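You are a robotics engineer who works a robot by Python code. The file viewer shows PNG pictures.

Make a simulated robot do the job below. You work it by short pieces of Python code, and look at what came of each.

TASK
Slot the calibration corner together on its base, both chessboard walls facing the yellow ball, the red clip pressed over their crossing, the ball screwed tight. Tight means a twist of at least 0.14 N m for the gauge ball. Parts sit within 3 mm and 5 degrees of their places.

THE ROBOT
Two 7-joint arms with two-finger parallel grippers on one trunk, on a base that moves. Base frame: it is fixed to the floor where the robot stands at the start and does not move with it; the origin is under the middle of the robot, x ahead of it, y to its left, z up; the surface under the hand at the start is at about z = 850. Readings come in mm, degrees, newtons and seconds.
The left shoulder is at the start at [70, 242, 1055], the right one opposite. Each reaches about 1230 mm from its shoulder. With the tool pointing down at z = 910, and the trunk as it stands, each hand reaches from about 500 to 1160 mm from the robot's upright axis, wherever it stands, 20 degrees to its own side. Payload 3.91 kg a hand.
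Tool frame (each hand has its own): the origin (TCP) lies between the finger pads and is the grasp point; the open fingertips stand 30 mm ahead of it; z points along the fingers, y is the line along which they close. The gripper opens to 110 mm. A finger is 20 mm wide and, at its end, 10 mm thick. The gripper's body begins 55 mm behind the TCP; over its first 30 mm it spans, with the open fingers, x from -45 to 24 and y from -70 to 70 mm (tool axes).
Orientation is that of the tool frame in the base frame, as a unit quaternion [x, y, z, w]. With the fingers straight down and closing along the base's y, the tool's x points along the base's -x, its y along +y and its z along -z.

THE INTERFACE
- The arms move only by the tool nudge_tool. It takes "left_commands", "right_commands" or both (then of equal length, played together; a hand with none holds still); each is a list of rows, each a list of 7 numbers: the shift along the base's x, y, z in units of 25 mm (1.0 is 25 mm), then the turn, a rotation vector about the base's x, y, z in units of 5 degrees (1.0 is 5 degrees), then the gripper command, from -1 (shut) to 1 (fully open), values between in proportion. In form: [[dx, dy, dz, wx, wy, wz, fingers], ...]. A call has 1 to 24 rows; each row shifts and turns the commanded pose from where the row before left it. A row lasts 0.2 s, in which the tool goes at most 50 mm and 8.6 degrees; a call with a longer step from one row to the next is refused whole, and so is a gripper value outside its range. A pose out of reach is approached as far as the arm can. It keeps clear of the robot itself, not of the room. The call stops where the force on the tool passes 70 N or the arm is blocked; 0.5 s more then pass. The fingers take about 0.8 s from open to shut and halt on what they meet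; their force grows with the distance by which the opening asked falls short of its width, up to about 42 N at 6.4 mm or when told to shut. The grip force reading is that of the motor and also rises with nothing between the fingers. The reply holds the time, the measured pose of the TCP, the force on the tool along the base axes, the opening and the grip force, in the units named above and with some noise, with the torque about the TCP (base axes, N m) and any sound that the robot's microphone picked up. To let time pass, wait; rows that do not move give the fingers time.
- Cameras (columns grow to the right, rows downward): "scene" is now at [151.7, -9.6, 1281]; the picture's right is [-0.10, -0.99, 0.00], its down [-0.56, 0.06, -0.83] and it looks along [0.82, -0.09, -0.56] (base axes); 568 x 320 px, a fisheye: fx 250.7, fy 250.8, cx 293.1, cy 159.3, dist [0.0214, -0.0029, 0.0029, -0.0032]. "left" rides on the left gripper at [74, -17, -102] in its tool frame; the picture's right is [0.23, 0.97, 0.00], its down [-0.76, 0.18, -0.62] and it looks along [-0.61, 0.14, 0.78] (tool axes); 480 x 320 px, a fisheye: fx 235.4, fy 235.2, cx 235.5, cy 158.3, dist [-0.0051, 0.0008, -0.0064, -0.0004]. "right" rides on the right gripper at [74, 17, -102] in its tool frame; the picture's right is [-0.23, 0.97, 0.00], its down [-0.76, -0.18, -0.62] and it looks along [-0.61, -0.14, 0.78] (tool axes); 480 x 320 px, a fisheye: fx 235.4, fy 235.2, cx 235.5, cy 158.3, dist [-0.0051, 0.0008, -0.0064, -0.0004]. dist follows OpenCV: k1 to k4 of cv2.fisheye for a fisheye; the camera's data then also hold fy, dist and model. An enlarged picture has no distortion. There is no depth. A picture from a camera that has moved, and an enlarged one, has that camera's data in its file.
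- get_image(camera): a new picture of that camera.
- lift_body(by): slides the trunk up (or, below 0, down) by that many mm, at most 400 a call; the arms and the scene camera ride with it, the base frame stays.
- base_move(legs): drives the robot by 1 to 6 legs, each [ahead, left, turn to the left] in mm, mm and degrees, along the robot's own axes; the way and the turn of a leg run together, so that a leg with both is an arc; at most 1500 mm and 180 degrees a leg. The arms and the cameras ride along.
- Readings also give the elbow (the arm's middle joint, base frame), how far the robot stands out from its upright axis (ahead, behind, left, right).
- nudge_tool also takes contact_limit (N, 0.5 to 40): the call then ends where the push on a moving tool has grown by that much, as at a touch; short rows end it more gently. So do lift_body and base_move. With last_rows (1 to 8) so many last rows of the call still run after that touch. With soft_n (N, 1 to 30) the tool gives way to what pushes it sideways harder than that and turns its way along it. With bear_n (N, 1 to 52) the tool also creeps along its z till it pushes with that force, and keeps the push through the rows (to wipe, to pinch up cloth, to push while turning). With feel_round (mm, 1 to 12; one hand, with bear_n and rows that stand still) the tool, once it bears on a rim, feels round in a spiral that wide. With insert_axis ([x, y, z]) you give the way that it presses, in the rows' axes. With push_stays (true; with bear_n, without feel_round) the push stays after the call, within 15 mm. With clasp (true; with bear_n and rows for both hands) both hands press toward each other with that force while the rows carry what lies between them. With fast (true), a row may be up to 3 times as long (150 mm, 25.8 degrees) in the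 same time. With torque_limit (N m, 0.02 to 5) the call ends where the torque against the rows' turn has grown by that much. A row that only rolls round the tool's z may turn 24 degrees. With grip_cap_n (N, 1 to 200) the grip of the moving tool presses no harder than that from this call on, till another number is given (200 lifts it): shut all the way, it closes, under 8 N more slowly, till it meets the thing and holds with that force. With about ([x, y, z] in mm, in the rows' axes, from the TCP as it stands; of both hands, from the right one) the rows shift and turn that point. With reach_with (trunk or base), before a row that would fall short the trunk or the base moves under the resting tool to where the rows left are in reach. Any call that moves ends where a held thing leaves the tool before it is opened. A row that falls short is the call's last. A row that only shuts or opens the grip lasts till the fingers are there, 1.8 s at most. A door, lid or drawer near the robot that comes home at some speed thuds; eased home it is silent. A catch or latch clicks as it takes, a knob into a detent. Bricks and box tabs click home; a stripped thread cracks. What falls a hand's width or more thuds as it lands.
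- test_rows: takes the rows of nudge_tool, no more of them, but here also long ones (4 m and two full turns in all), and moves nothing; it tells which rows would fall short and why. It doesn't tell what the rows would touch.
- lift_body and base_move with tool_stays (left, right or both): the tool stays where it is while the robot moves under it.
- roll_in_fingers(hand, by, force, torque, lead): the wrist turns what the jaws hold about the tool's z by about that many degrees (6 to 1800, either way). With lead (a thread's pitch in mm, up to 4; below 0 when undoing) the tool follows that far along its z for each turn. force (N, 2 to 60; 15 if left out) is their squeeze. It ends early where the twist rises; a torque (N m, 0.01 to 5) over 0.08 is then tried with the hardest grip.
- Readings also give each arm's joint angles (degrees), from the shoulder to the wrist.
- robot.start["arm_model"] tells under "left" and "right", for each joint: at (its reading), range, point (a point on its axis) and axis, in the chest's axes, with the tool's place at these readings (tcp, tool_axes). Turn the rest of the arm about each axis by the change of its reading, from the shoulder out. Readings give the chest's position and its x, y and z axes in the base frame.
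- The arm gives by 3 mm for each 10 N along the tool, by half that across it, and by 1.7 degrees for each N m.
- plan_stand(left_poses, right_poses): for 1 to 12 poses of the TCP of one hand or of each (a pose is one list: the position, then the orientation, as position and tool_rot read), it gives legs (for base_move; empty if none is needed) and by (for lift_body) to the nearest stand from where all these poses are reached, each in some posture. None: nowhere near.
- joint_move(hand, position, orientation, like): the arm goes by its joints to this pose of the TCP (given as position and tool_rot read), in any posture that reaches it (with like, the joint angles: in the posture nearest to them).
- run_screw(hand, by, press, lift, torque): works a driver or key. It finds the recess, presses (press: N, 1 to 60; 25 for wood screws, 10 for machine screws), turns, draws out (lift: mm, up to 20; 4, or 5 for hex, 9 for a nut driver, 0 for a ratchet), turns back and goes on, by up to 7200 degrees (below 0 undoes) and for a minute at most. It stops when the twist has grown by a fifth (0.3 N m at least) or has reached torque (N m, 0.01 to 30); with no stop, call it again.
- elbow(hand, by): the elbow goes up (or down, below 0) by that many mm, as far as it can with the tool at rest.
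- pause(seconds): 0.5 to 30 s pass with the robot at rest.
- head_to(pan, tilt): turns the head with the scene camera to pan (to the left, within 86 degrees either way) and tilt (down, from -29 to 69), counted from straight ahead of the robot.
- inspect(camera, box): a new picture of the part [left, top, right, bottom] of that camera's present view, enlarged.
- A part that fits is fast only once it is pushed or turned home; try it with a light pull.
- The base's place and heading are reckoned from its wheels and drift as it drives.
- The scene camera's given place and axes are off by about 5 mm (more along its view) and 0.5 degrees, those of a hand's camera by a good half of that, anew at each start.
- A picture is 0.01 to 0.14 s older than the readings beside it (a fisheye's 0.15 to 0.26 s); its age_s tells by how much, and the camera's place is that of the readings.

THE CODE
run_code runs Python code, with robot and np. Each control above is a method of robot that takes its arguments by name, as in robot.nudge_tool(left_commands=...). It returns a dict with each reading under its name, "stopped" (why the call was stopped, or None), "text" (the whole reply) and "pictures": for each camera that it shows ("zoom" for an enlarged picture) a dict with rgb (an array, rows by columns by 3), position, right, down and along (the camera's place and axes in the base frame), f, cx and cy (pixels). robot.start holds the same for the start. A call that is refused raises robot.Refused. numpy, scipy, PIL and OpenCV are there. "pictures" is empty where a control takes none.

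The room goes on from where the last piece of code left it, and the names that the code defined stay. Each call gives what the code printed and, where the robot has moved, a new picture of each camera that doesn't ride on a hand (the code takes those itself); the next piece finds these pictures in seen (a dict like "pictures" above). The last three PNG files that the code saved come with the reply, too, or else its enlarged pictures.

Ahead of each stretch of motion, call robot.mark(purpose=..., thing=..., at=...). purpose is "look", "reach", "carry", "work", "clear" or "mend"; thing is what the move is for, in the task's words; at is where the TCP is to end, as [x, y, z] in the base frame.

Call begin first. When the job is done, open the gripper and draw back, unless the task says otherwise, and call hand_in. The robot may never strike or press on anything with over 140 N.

Request:
begin()

```text
The code runs in /workdir/runs/start0.
time: 0.0
left_position: [564.2, 303.3, 1094.6]
left_tool_rot: [0.0, 1.0, 0.0, -0.001]
left_force: [-0.7, -0.2, 0.1]
left_torque: [0.01, 0.02, 0.02]
left_grip_width: 110.2
left_finger_force: 0.1
left_joint angles: [88.2, 61.7, -57.4, 125.7, 108.2, -115.2, 67.8]
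left_elbow: [353.7, 703.4, 1068.1]
right_position: [662.1, -329.8, 1144.8]
right_tool_rot: [0.0, 1.0, 0.0, -0.002]
right_force: [0.0, -0.2, -0.3]
right_torque: [-0.04, -0.04, -0.02]
right_grip_width: 110.2
right_finger_force: 0.1
right_joint angles: [99.0, 58.3, -68.2, 110.6, -74.4, 115.3, -123.3]
right_elbow: [377.4, -684.2, 1113.2]
trunk travel left (down, up): [-500.0, 440.0]
robot x, y, heading: [-1.1, -1.1, 0.1]
stands out: [727.0, 270.0, 797.0, 777.0]
chest position: [8.9, 0.6, 1054.8]
chest axes: [[1.0, 0.0, -0.0081], [0.0, 1.0, 0.0], [0.0081, 0.0, 1.0]]
head pan, tilt: [-6.0, 33.5]
at 0 s; pictures: scene
```

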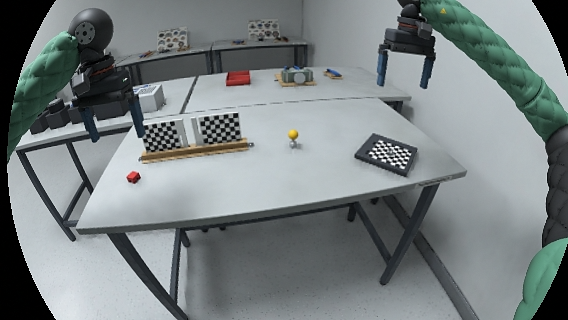

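```python
from PIL import Image
import cv2
print(robot.start.keys())
print(robot.start['arm_model'])
def save(p,name,scale=1):
    im=Image.fromarray(p['rgb'])
    if scale!=1: im=im.resize((int(im.width*scale),int(im.height*scale)),Image.LANCZOS)
    im.save(name)
Z={}
for k,box in dict(rack=[130,100,265,175],ball=[270,118,320,158],base=[345,122,430,182]).items():
    r=robot.inspect(camera='scene',box=box)
    p=r['pictures']['zoom']; Z[k]=p
    print({a:b for a,b in p.items() if a!='rgb'},p['rgb'].shape)
    save(p,k+'.png')
```

```text
dict_keys(['stopped', 'text', 'time', 'left_position', 'left_tool_rot', 'left_force', 'left_torque', 'left_grip_width', 'left_finger_force', 'left_joint angles', 'left_elbow', 'right_position', 'right_tool_rot', 'right_force', 'right_torque', 'right_grip_width', 'right_finger_force', 'right_joint angles', 'right_elbow', 'trunk travel left (down, up)', 'robot x, y, heading', 'stands out', 'chest position', 'chest axes', 'head pan, tilt', 'pictures', 'arm_model'])
{'left': {'at': [88.25, 61.72, -57.38, 125.66, 108.24, -115.18, 67.79], 'range': [[-66.0, 170.0], [-23.0, 147.0], [-147.0, 147.0], [2.0, 144.0], [-164.0, 164.0], [-115.0, 115.0], [-172.0, 172.0]], 'point': [[61.4, 155.9, 1.2], [61.4, 242.5, 1.2], [138.3, 385.4, -0.5], [345.6, 703.9, 14.9], [429.9, 588.0, 94.6], [543.9, 303.7, 240.8], [544.8, 303.7, 185.8]], 'axis': [[0.0, -1.0, 0.0], [0.0224, 0.0, 0.9997], [-0.4737, -0.8806, 0.0106], [0.4557, -0.2554, -0.8527], [-0.3361, 0.8377, -0.4305], [-0.9255, -0.3785, -0.0141], [-0.0152, -0.0001, 0.9999]], 'slides': [False, False, False, False, False, False, False], 'tcp': [546.8, 303.7, 50.8], 'tool_axes': [[-0.9999, -0.0005, -0.0152], [-0.0005, 1.0, 0.0001], [0.0152, 0.0001, -0.9999]]}, 'right': {'at': [98.95, 58.28, -68.16, 110.63, -74.36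, 115.27, -123.26], 'range': [[-66.0, 170.0], [-23.0, 147.0], [-147.0, 147.0], [2.0, 144.0], [-164.0, 164.0], [-115.0, 115.0], [-172.0, 172.0]], 'point': [[61.4, -155.9, 1.2], [61.4, -242.5, 1.2], [145.6, -380.5, 15.2], [368.6, -684.4, 66.2], [474.1, -586.7, 145.0], [640.2, -330.0, 292.3], [641.1, -330.0, 237.3]], 'axis': [[0.0, -1.0, 0.0], [0.1636, 0.0, -0.9865], [0.5187, -0.8506, 0.086], [-0.464, -0.1956, 0.8639], [0.4893, 0.7564, 0.4341], [-0.8362, 0.5483, -0.013], [0.0153, -0.0004, -0.9999]], 'slides': [False, False, False, False, False, False, False], 'tcp': [643.2, -330.0, 102.4], 'tool_axes': [[-0.9999, -0.0001, -0.0153], [-0.0001, 1.0, -0.0004], [0.0153, -0.0004, -0.9999]]}}
{'position': array([ 151.7,   -9.6, 1281. ]), 'right': array([-1.040e-01, -9.946e-01,  9.000e-04]), 'down': array([-0.556 ,  0.0575, -0.8292]), 'along': array([ 0.8246, -0.0867, -0.559 ]), 'f': 866.4, 'cx': 665.6, 'cy': 373.4, 'age_s': 0.203} (568, 568, 3)
{'position': array([ 151.7,   -9.6, 1281. ]), 'right': array([-1.040e-01, -9.946e-01,  9.000e-04]), 'down': array([-0.556 ,  0.0575, -0.8292]), 'along': array([ 0.8246, -0.0867, -0.559 ]), 'f': 2118.9, 'cx': 267.1, 'cy': 465.6, 'age_s': 0.203} (568, 568, 3)
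{'position': array([ 151.7,   -9.6, 1281. ]), 'right': array([-1.040e-01, -9.946e-01,  9.000e-04]), 'down': array([-0.556 ,  0.0575, -0.8292]), 'along': array([ 0.8246, -0.0867, -0.559 ]), 'f': 1428.0, 'cx': -299.8, 'cy': 330.5, 'age_s': 0.203} (568, 568, 3)
at 0 s; pictures: rack.png, ball.png, base.png
```

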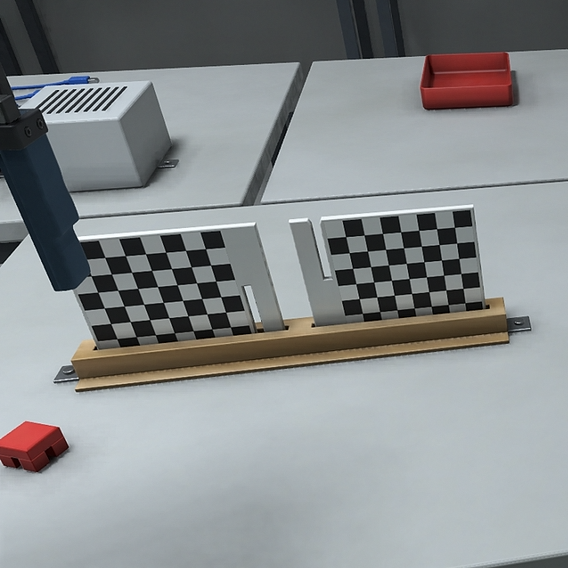

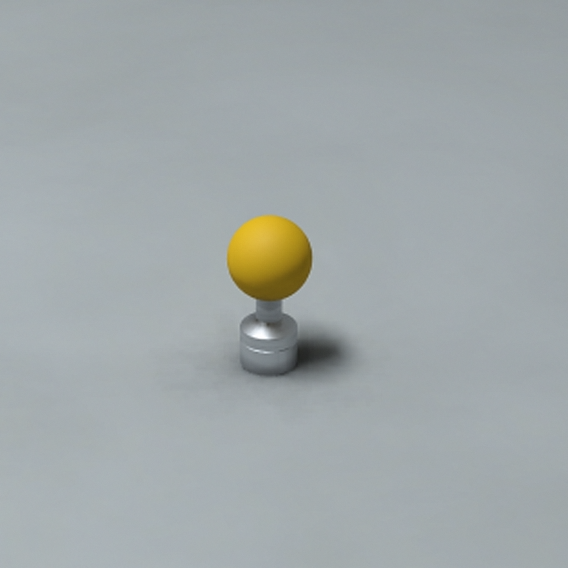

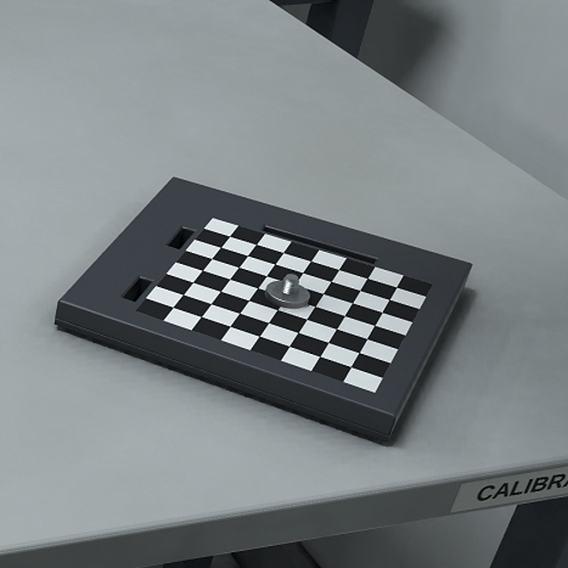

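```python
for k,box in dict(wl=[135,108,200,170],wr=[188,103,256,165],clip=[120,166,146,188]).items():
    r=robot.inspect(camera='scene',box=box)
    p=r['pictures']['zoom']; Z[k]=p
    print({a:b for a,b in p.items() if a!='rgb'},p['rgb'].shape)
    save(p,k+'.png',1.5)
```

```text
{'position': array([ 151.7,   -9.6, 1281. ]), 'right': array([-1.040e-01, -9.946e-01,  9.000e-04]), 'down': array([-0.556 ,  0.0575, -0.8292]), 'along': array([ 0.8246, -0.0867, -0.559 ]), 'f': 1645.6, 'cx': 1207.2, 'cy': 439.3, 'age_s': 0.203} (568, 568, 3)
{'position': array([ 151.7,   -9.6, 1281. ]), 'right': array([-1.040e-01, -9.946e-01,  9.000e-04]), 'down': array([-0.556 ,  0.0575, -0.8292]), 'along': array([ 0.8246, -0.0867, -0.559 ]), 'f': 1879.1, 'cx': 848.0, 'cy': 488.2, 'age_s': 0.203} (568, 568, 3)
{'position': array([ 151.7,   -9.6, 1281. ]), 'right': array([-1.040e-01, -9.946e-01,  9.000e-04]), 'down': array([-0.556 ,  0.0575, -0.8292]), 'along': array([ 0.8246, -0.0867, -0.559 ]), 'f': 2118.9, 'cx': 1849.9, 'cy': 108.0, 'age_s': 0.203} (568, 568, 3)
at 0 s; pictures: wl.png, wr.png, clip.png
```

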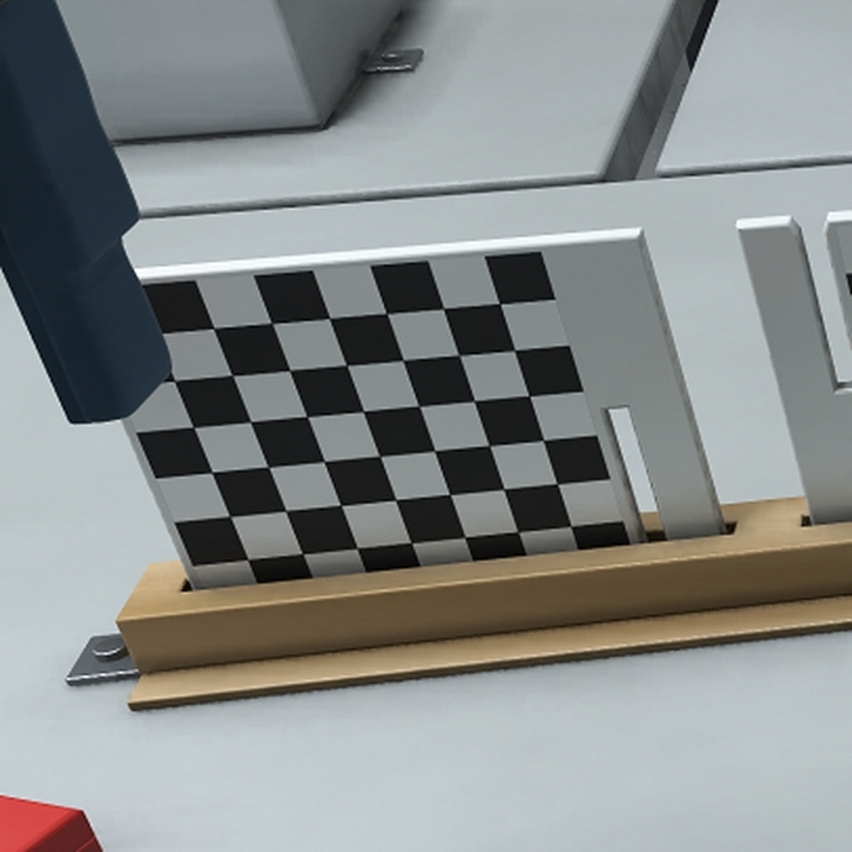

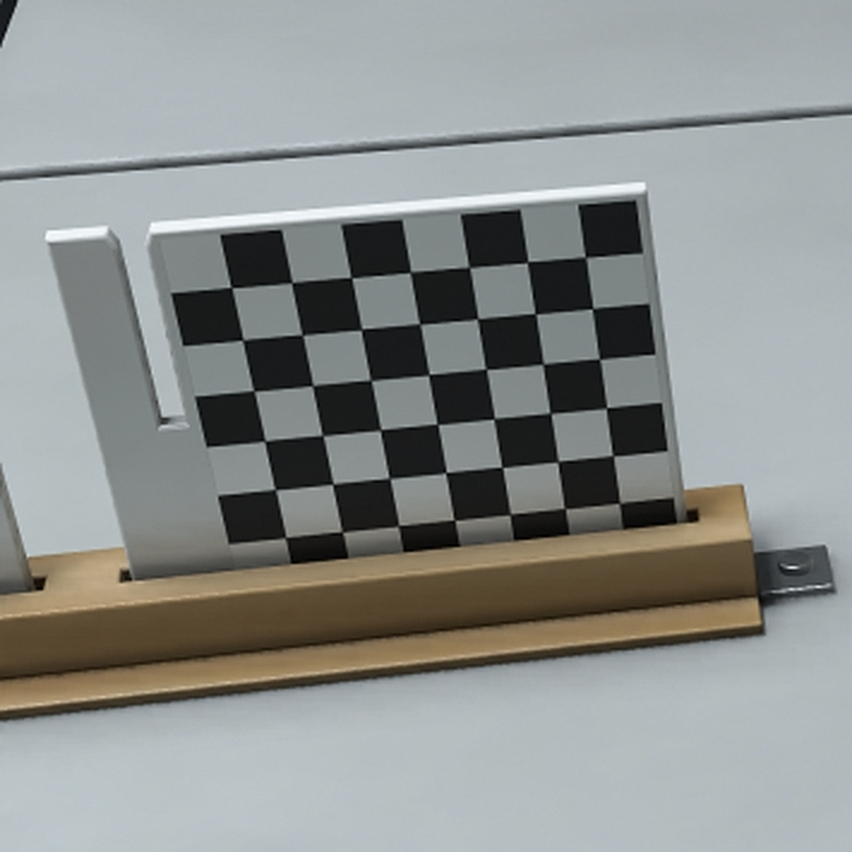

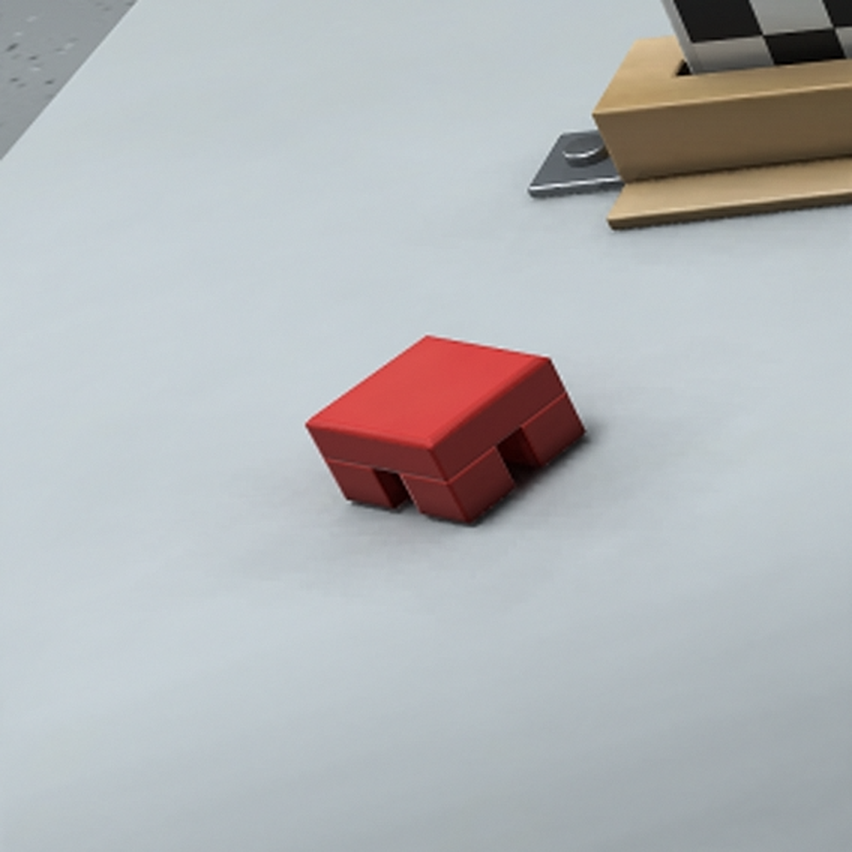

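```python
for c in ['left','right','scene']:
    r=robot.get_image(camera=c)
    p=r['pictures'][c]; Z[c+'0']=p
    print({a:b for a,b in p.items() if a!='rgb'},p['rgb'].shape)
    save(p,c+'.png',2)
```

```text
{'position': array([ 491. ,  287.2, 1198.5]), 'right': array([-2.273e-01,  9.738e-01,  1.000e-04]), 'down': array([0.7622, 0.1778, 0.6225]), 'along': array([ 0.6062,  0.1416, -0.7826]), 'f': 235.4, 'cx': 235.5, 'cy': 158.3, 'fy': 235.2, 'dist': array([-0.0051,  0.0008, -0.0064, -0.0004]), 'model': 'fisheye', 'age_s': 0.228} (320, 480, 3)
{'position': array([ 589.5, -310.5, 1247.9]), 'right': array([ 0.2267,  0.974 , -0.    ]), 'down': array([ 0.7617, -0.1772,  0.6231]), 'along': array([ 0.6069, -0.1412, -0.7821]), 'f': 235.4, 'cx': 235.5, 'cy': 158.3, 'fy': 235.2, 'dist': array([-0.0051,  0.0008, -0.0064, -0.0004]), 'model': 'fisheye', 'age_s': 0.181} (320, 480, 3)
{'position': array([ 151.7,   -9.6, 1281. ]), 'right': array([-1.040e-01, -9.946e-01,  9.000e-04]), 'down': array([-0.556 ,  0.0575, -0.8292]), 'along': array([ 0.8246, -0.0867, -0.559 ]), 'f': 250.7, 'cx': 293.1, 'cy': 159.3, 'fy': 250.8, 'dist': array([ 0.0214, -0.0029,  0.0029, -0.0032]), 'model': 'fisheye', 'age_s': 0.203} (320, 568, 3)
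at 0 s; pictures: left.png, right.png, scene.png
```

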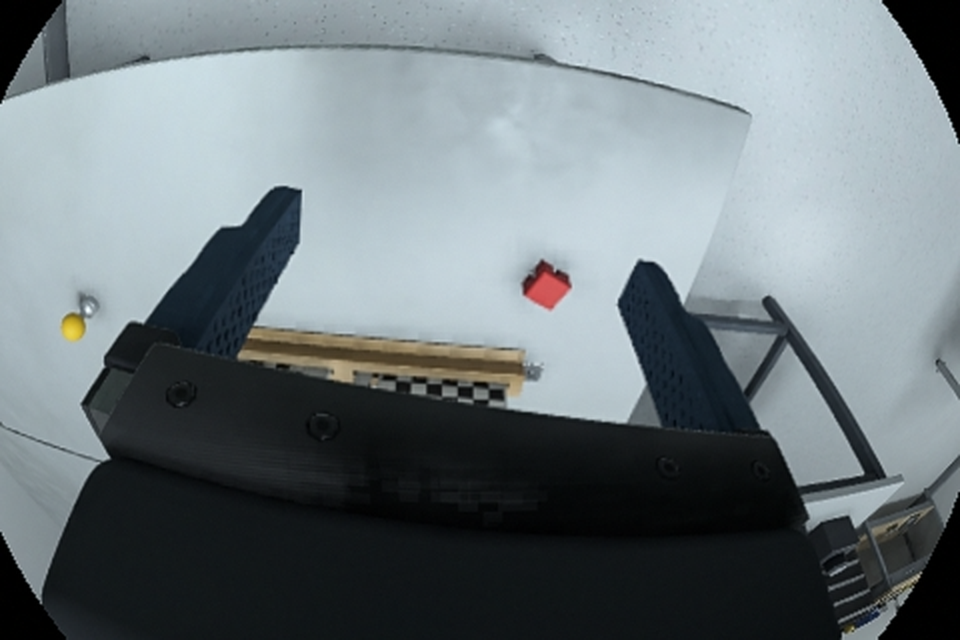

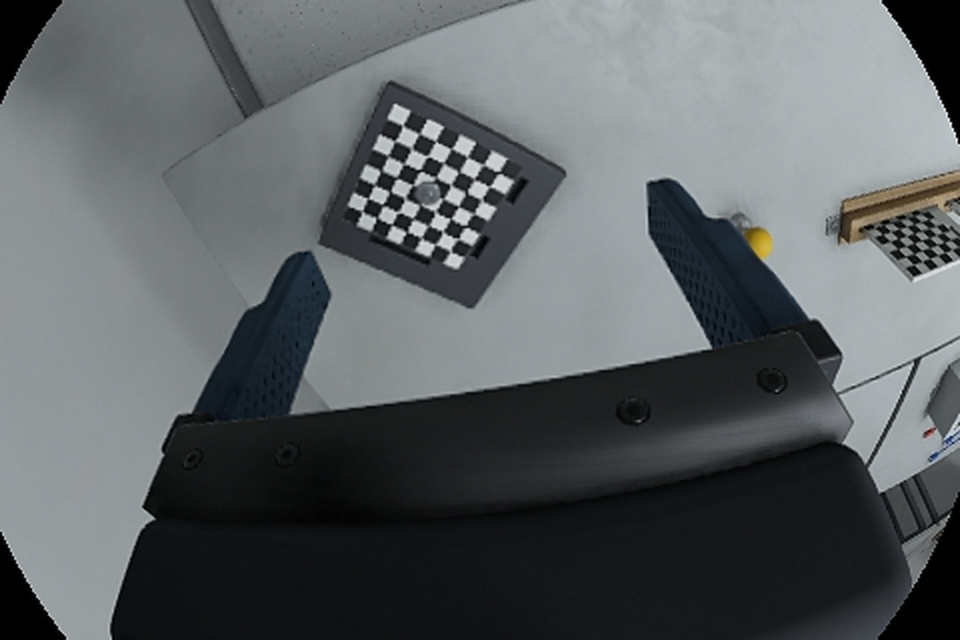

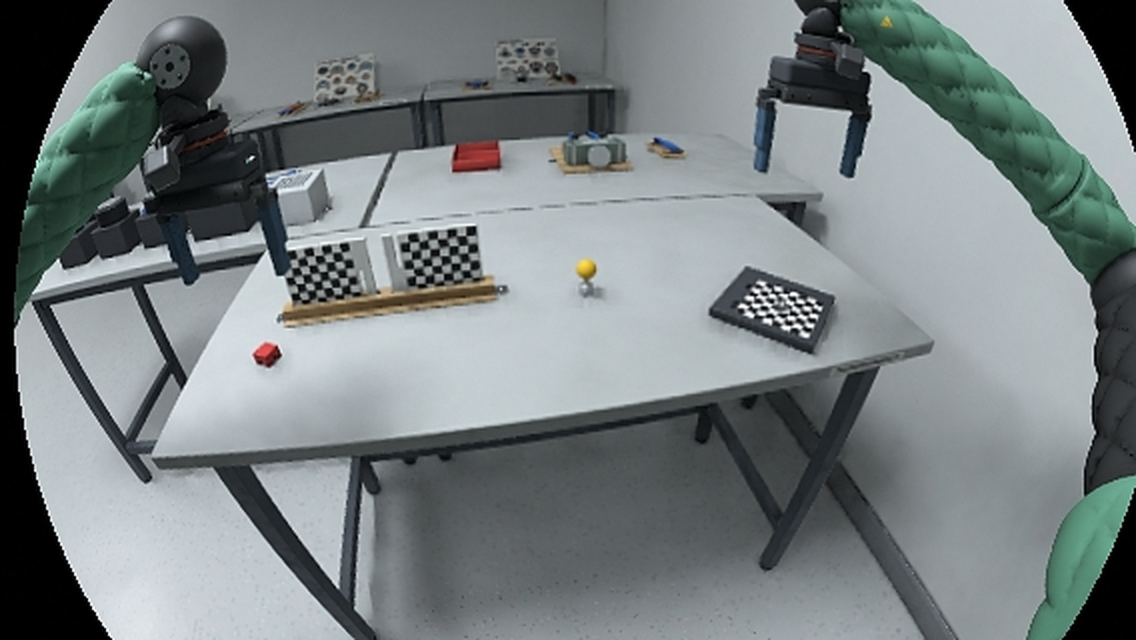

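```python
def ray(p,u,v):
    if p.get('model')=='fisheye':
        K=np.array([[p['f'],0,p['cx']],[0,p['fy'],p['cy']],[0,0,1.]])
        xd=(u-p['cx'])/p['f']; yd=(v-p['cy'])/p['fy']; rd=np.hypot(xd,yd); k=p['dist']
        th=rd
        for _ in range(20):
            th=rd/(1+k[0]*th**2+k[1]*th**4+k[2]*th**6+k[3]*th**8)
        d=np.array([np.sin(th)*xd/max(rd,1e-9),np.sin(th)*yd/max(rd,1e-9),np.cos(th)])
    else:
        d=np.array([(u-p['cx'])/p['f'],(v-p['cy'])/p['f'],1.])
    w=d[0]*p['right']+d[1]*p['down']+d[2]*p['along']
    return w/np.linalg.norm(w)
def proj(p,X):
    X=np.atleast_2d(np.array(X,float))-p['position']
    c=np.stack([X@p['right'],X@p['down'],X@p['along']],1)
    if p.get('model')=='fisheye':
        r=np.hypot(c[:,0],c[:,1]); th=np.arctan2(r,c[:,2]); k=p['dist']
        td=th*(1+k[0]*th**2+k[1]*th**4+k[2]*th**6+k[3]*th**8)
        return np.stack([p['cx']+p['f']*td*c[:,0]/r,p['cy']+p['fy']*td*c[:,1]/r],1)
    return np.stack([p['cx']+p['f']*c[:,0]/c[:,2],p['cy']+p['f']*c[:,1]/c[:,2]],1)
def onz(p,u,v,z):
    d=ray(p,u,v); return p['position']+d*(z-p['position'][2])/d[2]
def onplane(p,u,v,P0,n):
    d=ray(p,u,v); n=np.array(n,float); return p['position']+d*((np.array(P0)-p['position'])@n)/(d@n)
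def tri(obs):
    A=np.zeros((3,3));b=np.zeros(3)
    for p,u,v in obs:
        d=ray(p,u,v);M=np.eye(3)-np.outer(d,d);A+=M;b+=M@p['position']
    X=np.linalg.solve(A,b)
    res=[np.linalg.norm(np.cross(X-p['position'],ray(p,u,v))) for p,u,v in obs]
    return X,np.round(res,2)
def zoom(cam,box,k,scale=1,write=True):
    r=robot.inspect(camera=cam,box=[int(round(b)) for b in box])
    p=r['pictures']['zoom']; Z[k]=p
    if write: save(p,k+'.png',scale)
    return p
np.set_printoptions(precision=2,suppress=True,linewidth=150)
p=zoom('right',[155,35,290,160],'rbase',2); print(p['rgb'].shape,p['f'])
p=zoom('left',[245,115,305,175],'lclip',2); print(p['f'])
p=zoom('scene',[350,128,422,178],'sbase',2); print(p['f'])
```

```text
(480, 480, 3) 730.2
1790.6
1703.5
at 0 s; pictures: rbase.png, lclip.png, sbase.png
```

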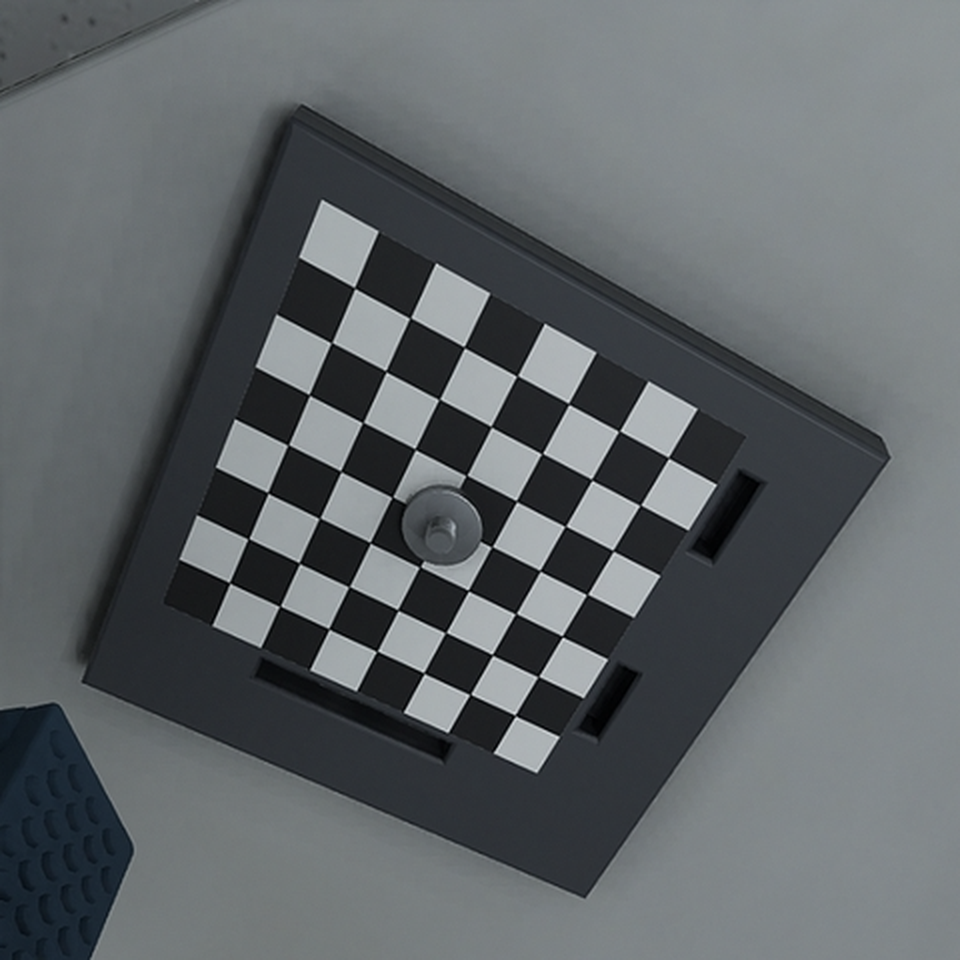

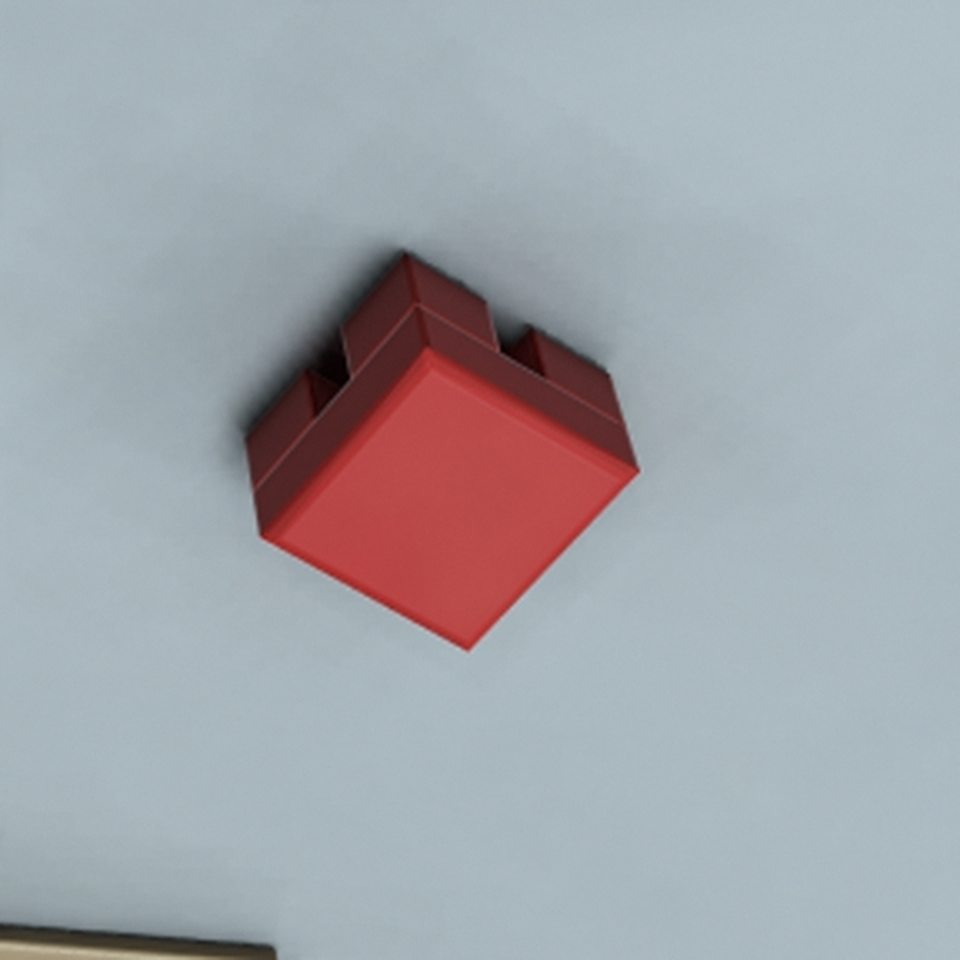

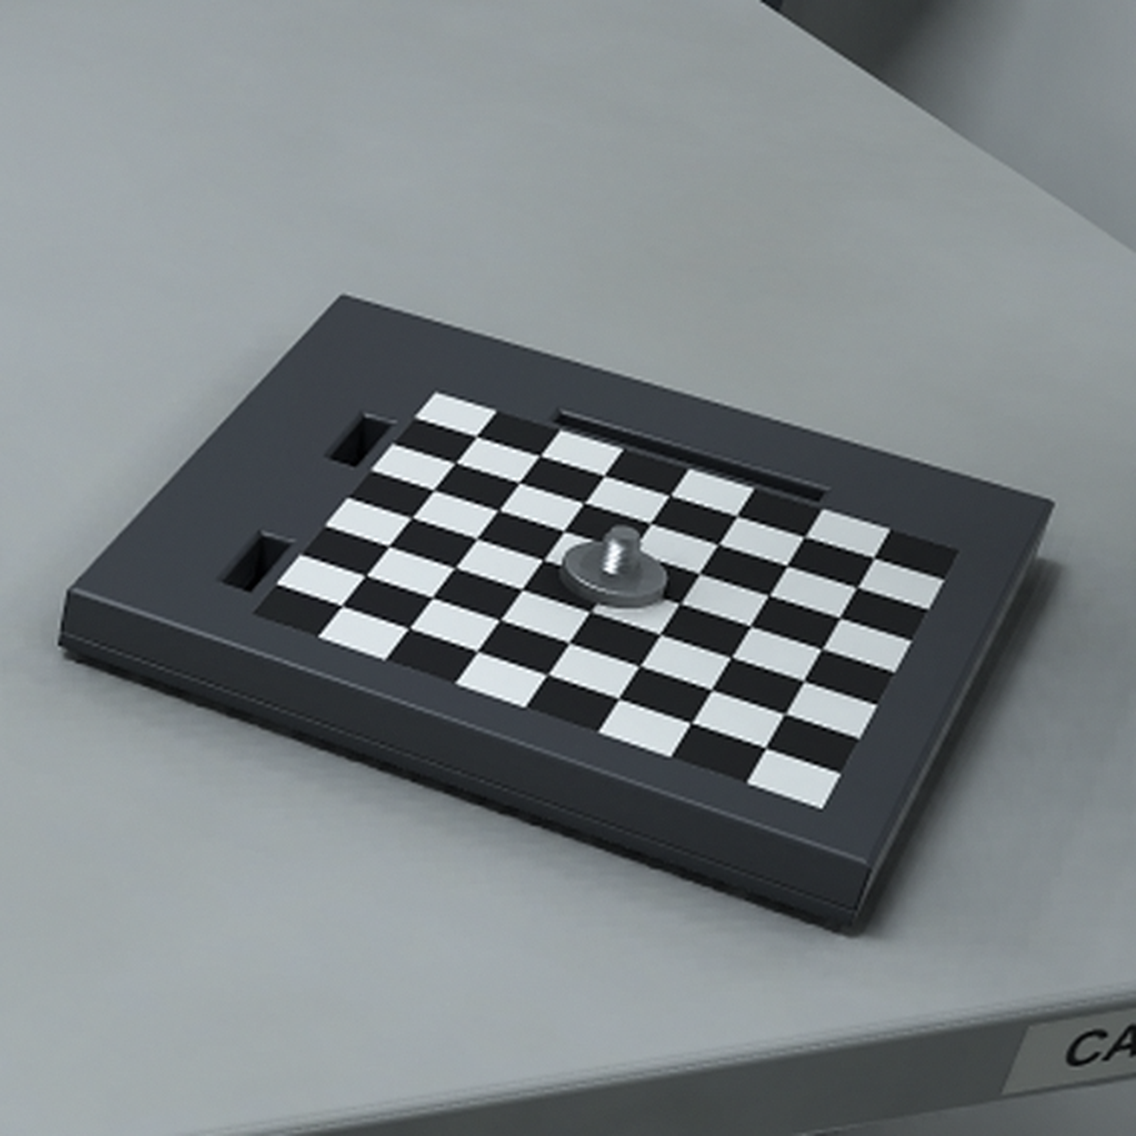

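```python
from scipy.optimize import least_squares
from scipy.spatial.transform import Rotation as Rot
def unscale(pts,s): return (np.array(pts,float)+0.5)/s-0.5
def corners(p,grid4,pix4,ij,win=4):
    H,_=cv2.findHomography(np.array(grid4,np.float32),np.array(pix4,np.float32))
    g=cv2.cvtColor(p['rgb'],cv2.COLOR_RGB2GRAY)
    ij=np.array(ij,np.float32)
    for it in range(2):
        q=cv2.perspectiveTransform(ij[None],H)[0]
        q2=cv2.cornerSubPix(g,q.copy().reshape(-1,1,2),(win,win),(-1,-1),(3,50,0.001)).reshape(-1,2)
        H,m=cv2.findHomography(ij,q2,cv2.RANSAC,0.8)
    q=cv2.perspectiveTransform(ij[None],H)[0]
    e=np.linalg.norm(q-q2,axis=1); ok=e<0.7
    return ij[ok].astype(float),q2[ok].astype(float),H,e
ij=[(i,j) for i in range(1,8) for j in range(1,8) if not (abs(i-4)<=1 and abs(j-4)<=1)]
G4=[(0,0),(8,0),(8,8),(0,8)]
sb=corners(Z['sbase'],G4,unscale([(436,392),(958,550),(824,807),(254,613)],2),ij)
rb=corners(Z['rbase'],G4,unscale([(538,773),(164,603),(322,200),(747,436)],2),ij)
print(len(sb[0]),sb[3].mean(),len(rb[0]),rb[3].mean())
def Hp(H,ij): return cv2.perspectiveTransform(np.array(ij,np.float32)[None],H)[0].astype(float)
for g in G4+[(4,4)]:
    a=Hp(sb[2],[g])[0]; b=Hp(rb[2],[g])[0]
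    print(g,tri([(Z['sbase'],*a),(Z['rbase'],*b)]))
def pnp(p,obj,pix):
    K=np.array([[p['f'],0,p['cx']],[0,p['f'],p['cy']],[0,0,1.]])
    ok,rv,tv=cv2.solvePnP(np.array(obj,float),np.array(pix,float),K,None)
    Rc=np.stack([p['right'],p['down'],p['along']],1)
    R=Rc@cv2.Rodrigues(rv)[0]; t=p['position']+Rc@tv.ravel()
    e=np.linalg.norm(proj(p,np.array(obj)@R.T+t)-pix,axis=1)
    return R,t,e.mean()
for s in [15,16]:
  for p,c in [(Z['sbase'],sb),(Z['rbase'],rb)]:
    obj=np.c_[c[0]*s,np.zeros(len(c[0]))]
    R,t,e=pnp(p,obj,c[1]); print(s,t,R.T.round(3).tolist(),e)
```

```text
40 0.09450406 40 0.064347565
(0, 0) (array([ 818.17, -372.79,  883.81]), array([3.83, 3.83]))
(8, 0) (array([ 740.62, -459.27,  884.02]), array([2.72, 2.72]))
(8, 8) (array([ 655.28, -383.97,  881.78]), array([2.71, 2.71]))
(0, 8) (array([ 732.98, -296.56,  881.81]), array([3.56, 3.56]))
(4, 4) (array([ 736.89, -378.36,  882.87]), array([3.21, 3.21]))
15 [ 836.7  -378.54  874.83] [[-0.66, -0.751, -0.013], [-0.751, 0.66, -0.001], [0.009, 0.009, -1.0]] 0.09650047844121863
15 [ 825.5  -378.59  867.87] [[-0.663, -0.749, -0.001], [-0.749, 0.663, 0.009], [-0.006, 0.007, -1.0]] 0.06719796639611393
16 [ 882.37 -403.14  847.76] [[-0.66, -0.751, -0.013], [-0.751, 0.66, -0.001], [0.009, 0.009, -1.0]] 0.09650047844123873
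16 [ 841.23 -383.13  842.54] [[-0.663, -0.749, -0.001], [-0.749, 0.663, 0.009], [-0.006, 0.007, -1.0]] 0.06719796639609191
at 0 s; pictures: none, as the robot has not moved
```

```python
p=zoom('right',[410,75,480,150],'rwall',2); print(p['f'])
p=zoom('left',[115,150,280,215],'lrack',2); print(p['f'])
p=zoom('left',[20,140,60,180],'lball',2); print(p['f'])
p=zoom('right',[355,95,395,135],'rball',2,write=False); print(p['f'])
```

```text
468.1
622.4
1202.1
1743.4
at 0 s; pictures: rwall.png, lrack.png, lball.png
```

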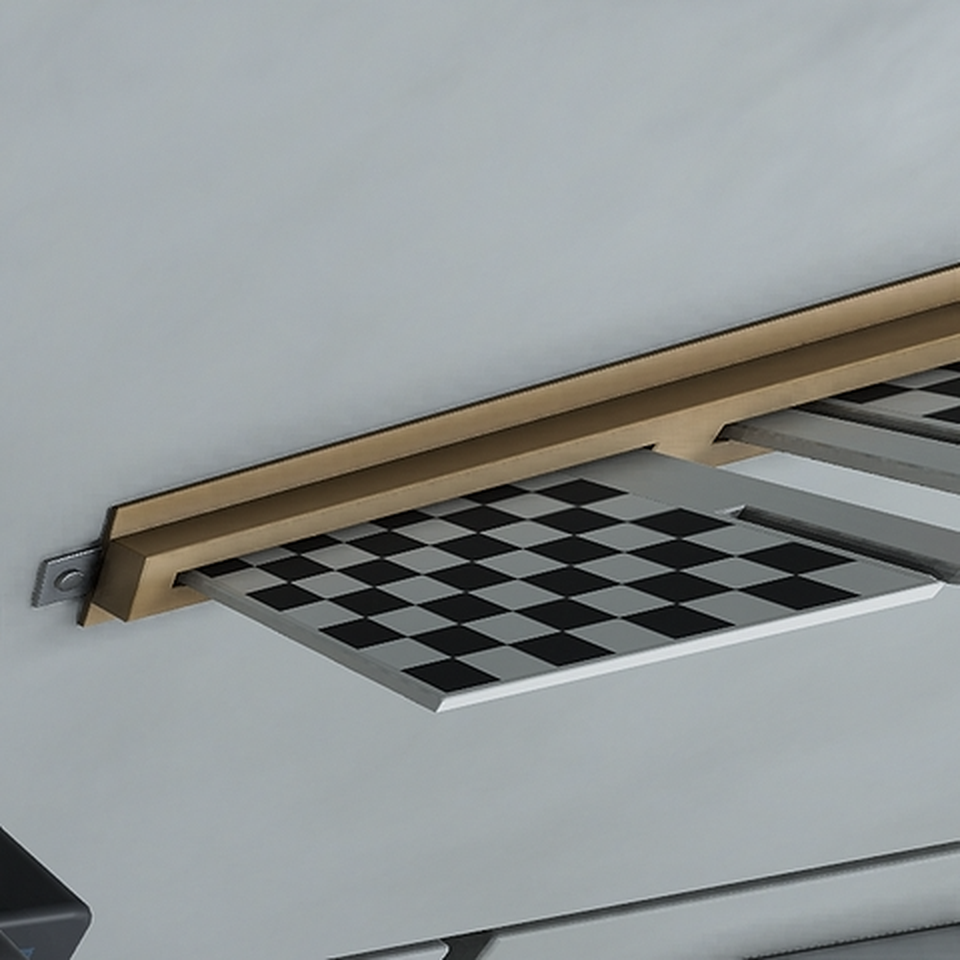

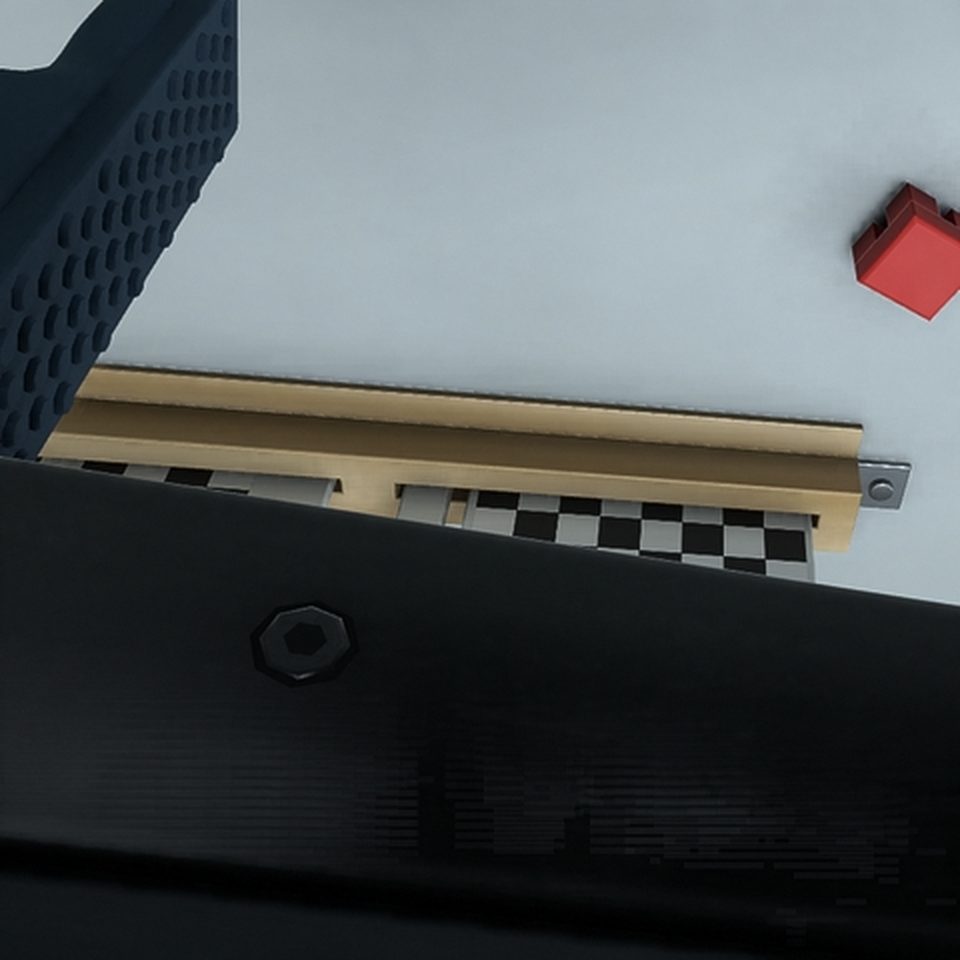

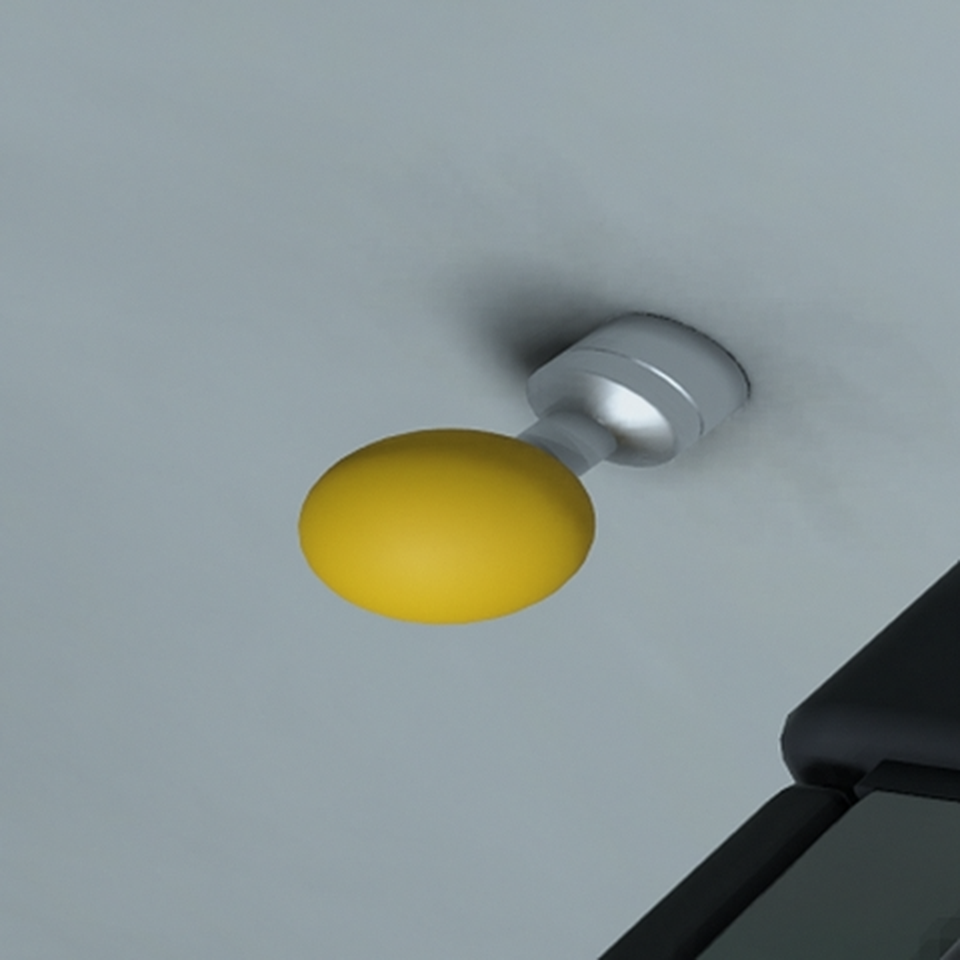

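```python
ijw=[(i,j) for i in range(1,8) for j in range(1,7)]
wr=corners(Z['wr'],[(0,0),(8,0),(8,6),(0,6)],unscale([(163,238),(636,201),(673,498),(228,543)],1.5),ijw)
wl=corners(Z['wl'],[(2,0),(8,0),(8,6),(0,6)],unscale([(195,280),(541,252),(620,521),(191,565)],1.5),[q for q in ijw if not(q[0]==1 and q[1]<3)])
rw=corners(Z['rwall'],[(1,0),(8,0),(8,6),(0,6)],unscale([(852,592),(444,693),(217,578),(583,478)],2),ijw,win=3)
lw=corners(Z['lrack'],[(7,6),(1,6),(1,5),(4,5)],unscale([(518,508),(766,529),(764,560),(639,549)],2),[(i,6) for i in range(1,8)]+[(i,5) for i in range(1,4)],win=3)
for c in (wr,wl,rw,lw): print(len(c[0]),c[3].mean())
for s in [15]:
  for p,c in [(Z['wr'],wr),(Z['rwall'],rw),(Z['wl'],wl),(Z['lrack'],lw)]:
    obj=np.c_[c[0]*s,np.zeros(len(c[0]))]
    R,t,e=pnp(p,obj,c[1]); print(s,t,R.T.round(3).tolist(),e)
for g in [(0,0),(8,0),(8,6),(0,6)]:
    a=Hp(wr[2],[g])[0]; b=Hp(rw[2],[g])[0]
    print(g,tri([(Z['wr'],*a),(Z['rwall'],*b)]))
for g in [(1,6),(7,6)]:
    a=Hp(wl[2],[g])[0]; b=Hp(lw[2],[g])[0]
    print(g,tri([(Z['wl'],*a),(Z['lrack'],*b)]))
cs=unscale([(306,425),(428,336),(551,358),(432,447)],1.5); cl=unscale([(639,470),(468,652),(261,537),(428,348)],2)
for a,b in zip(cs,cl): print(tri([(Z['clip'],*a),(Z['lclip'],*b)]))
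print(tri([(Z['ball'],269.5,257.5),(Z['lball'],*unscale((447,526),2))]))
save(Z['rball'],'rball.png',2)
```

```text
42 0.15926999
40 0.10609728
42 0.12348141
10 0.12107511
15 [845.12 203.73 982.64] [[0.127, -0.992, -0.007], [0.009, 0.009, -1.0], [0.992, 0.126, 0.01]] 0.22931036748080494
15 [837.97 203.92 974.72] [[0.123, -0.992, -0.008], [-0.007, 0.007, -1.0], [0.992, 0.123, -0.006]] 0.14841171459484834
15 [821.19 402.71 983.75] [[0.125, -0.992, -0.008], [0.009, 0.009, -1.0], [0.992, 0.125, 0.01]] 0.24032311513095742
15 [815.12 396.38 975.11] [[0.116, -0.993, 0.007], [0.007, -0.006, -1.0], [0.993, 0.116, 0.006]] 0.13727936616766223
(0, 0) (array([836.54, 199.92, 981.73]), array([4.5, 4.5]))
(8, 0) (array([850.97,  81.85, 981.06]), array([4.63, 4.63]))
(8, 6) (array([849.89,  81.86, 893.1 ]), array([4.82, 4.82]))
(0, 6) (array([835.73, 199.84, 893.48]), array([4.75, 4.75]))
(1, 6) (array([794.69, 373.01, 908.98]), array([1.72, 1.72]))
(7, 6) (array([810.59, 290.08, 904.68]), array([2.33, 2.33]))
(array([678.48, 413.72, 895.94]), array([0.03, 0.03]))
(array([704.64, 403.93, 896.76]), array([0.25, 0.25]))
(array([696.84, 378.26, 894.8 ]), array([0.69, 0.69]))
(array([670.43, 387.93, 894.51]), array([0.41, 0.41]))
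(array([830.5 , -81.2 , 909.52]), array([2.49, 2.49]))
at 0 s; pictures: rball.png
```

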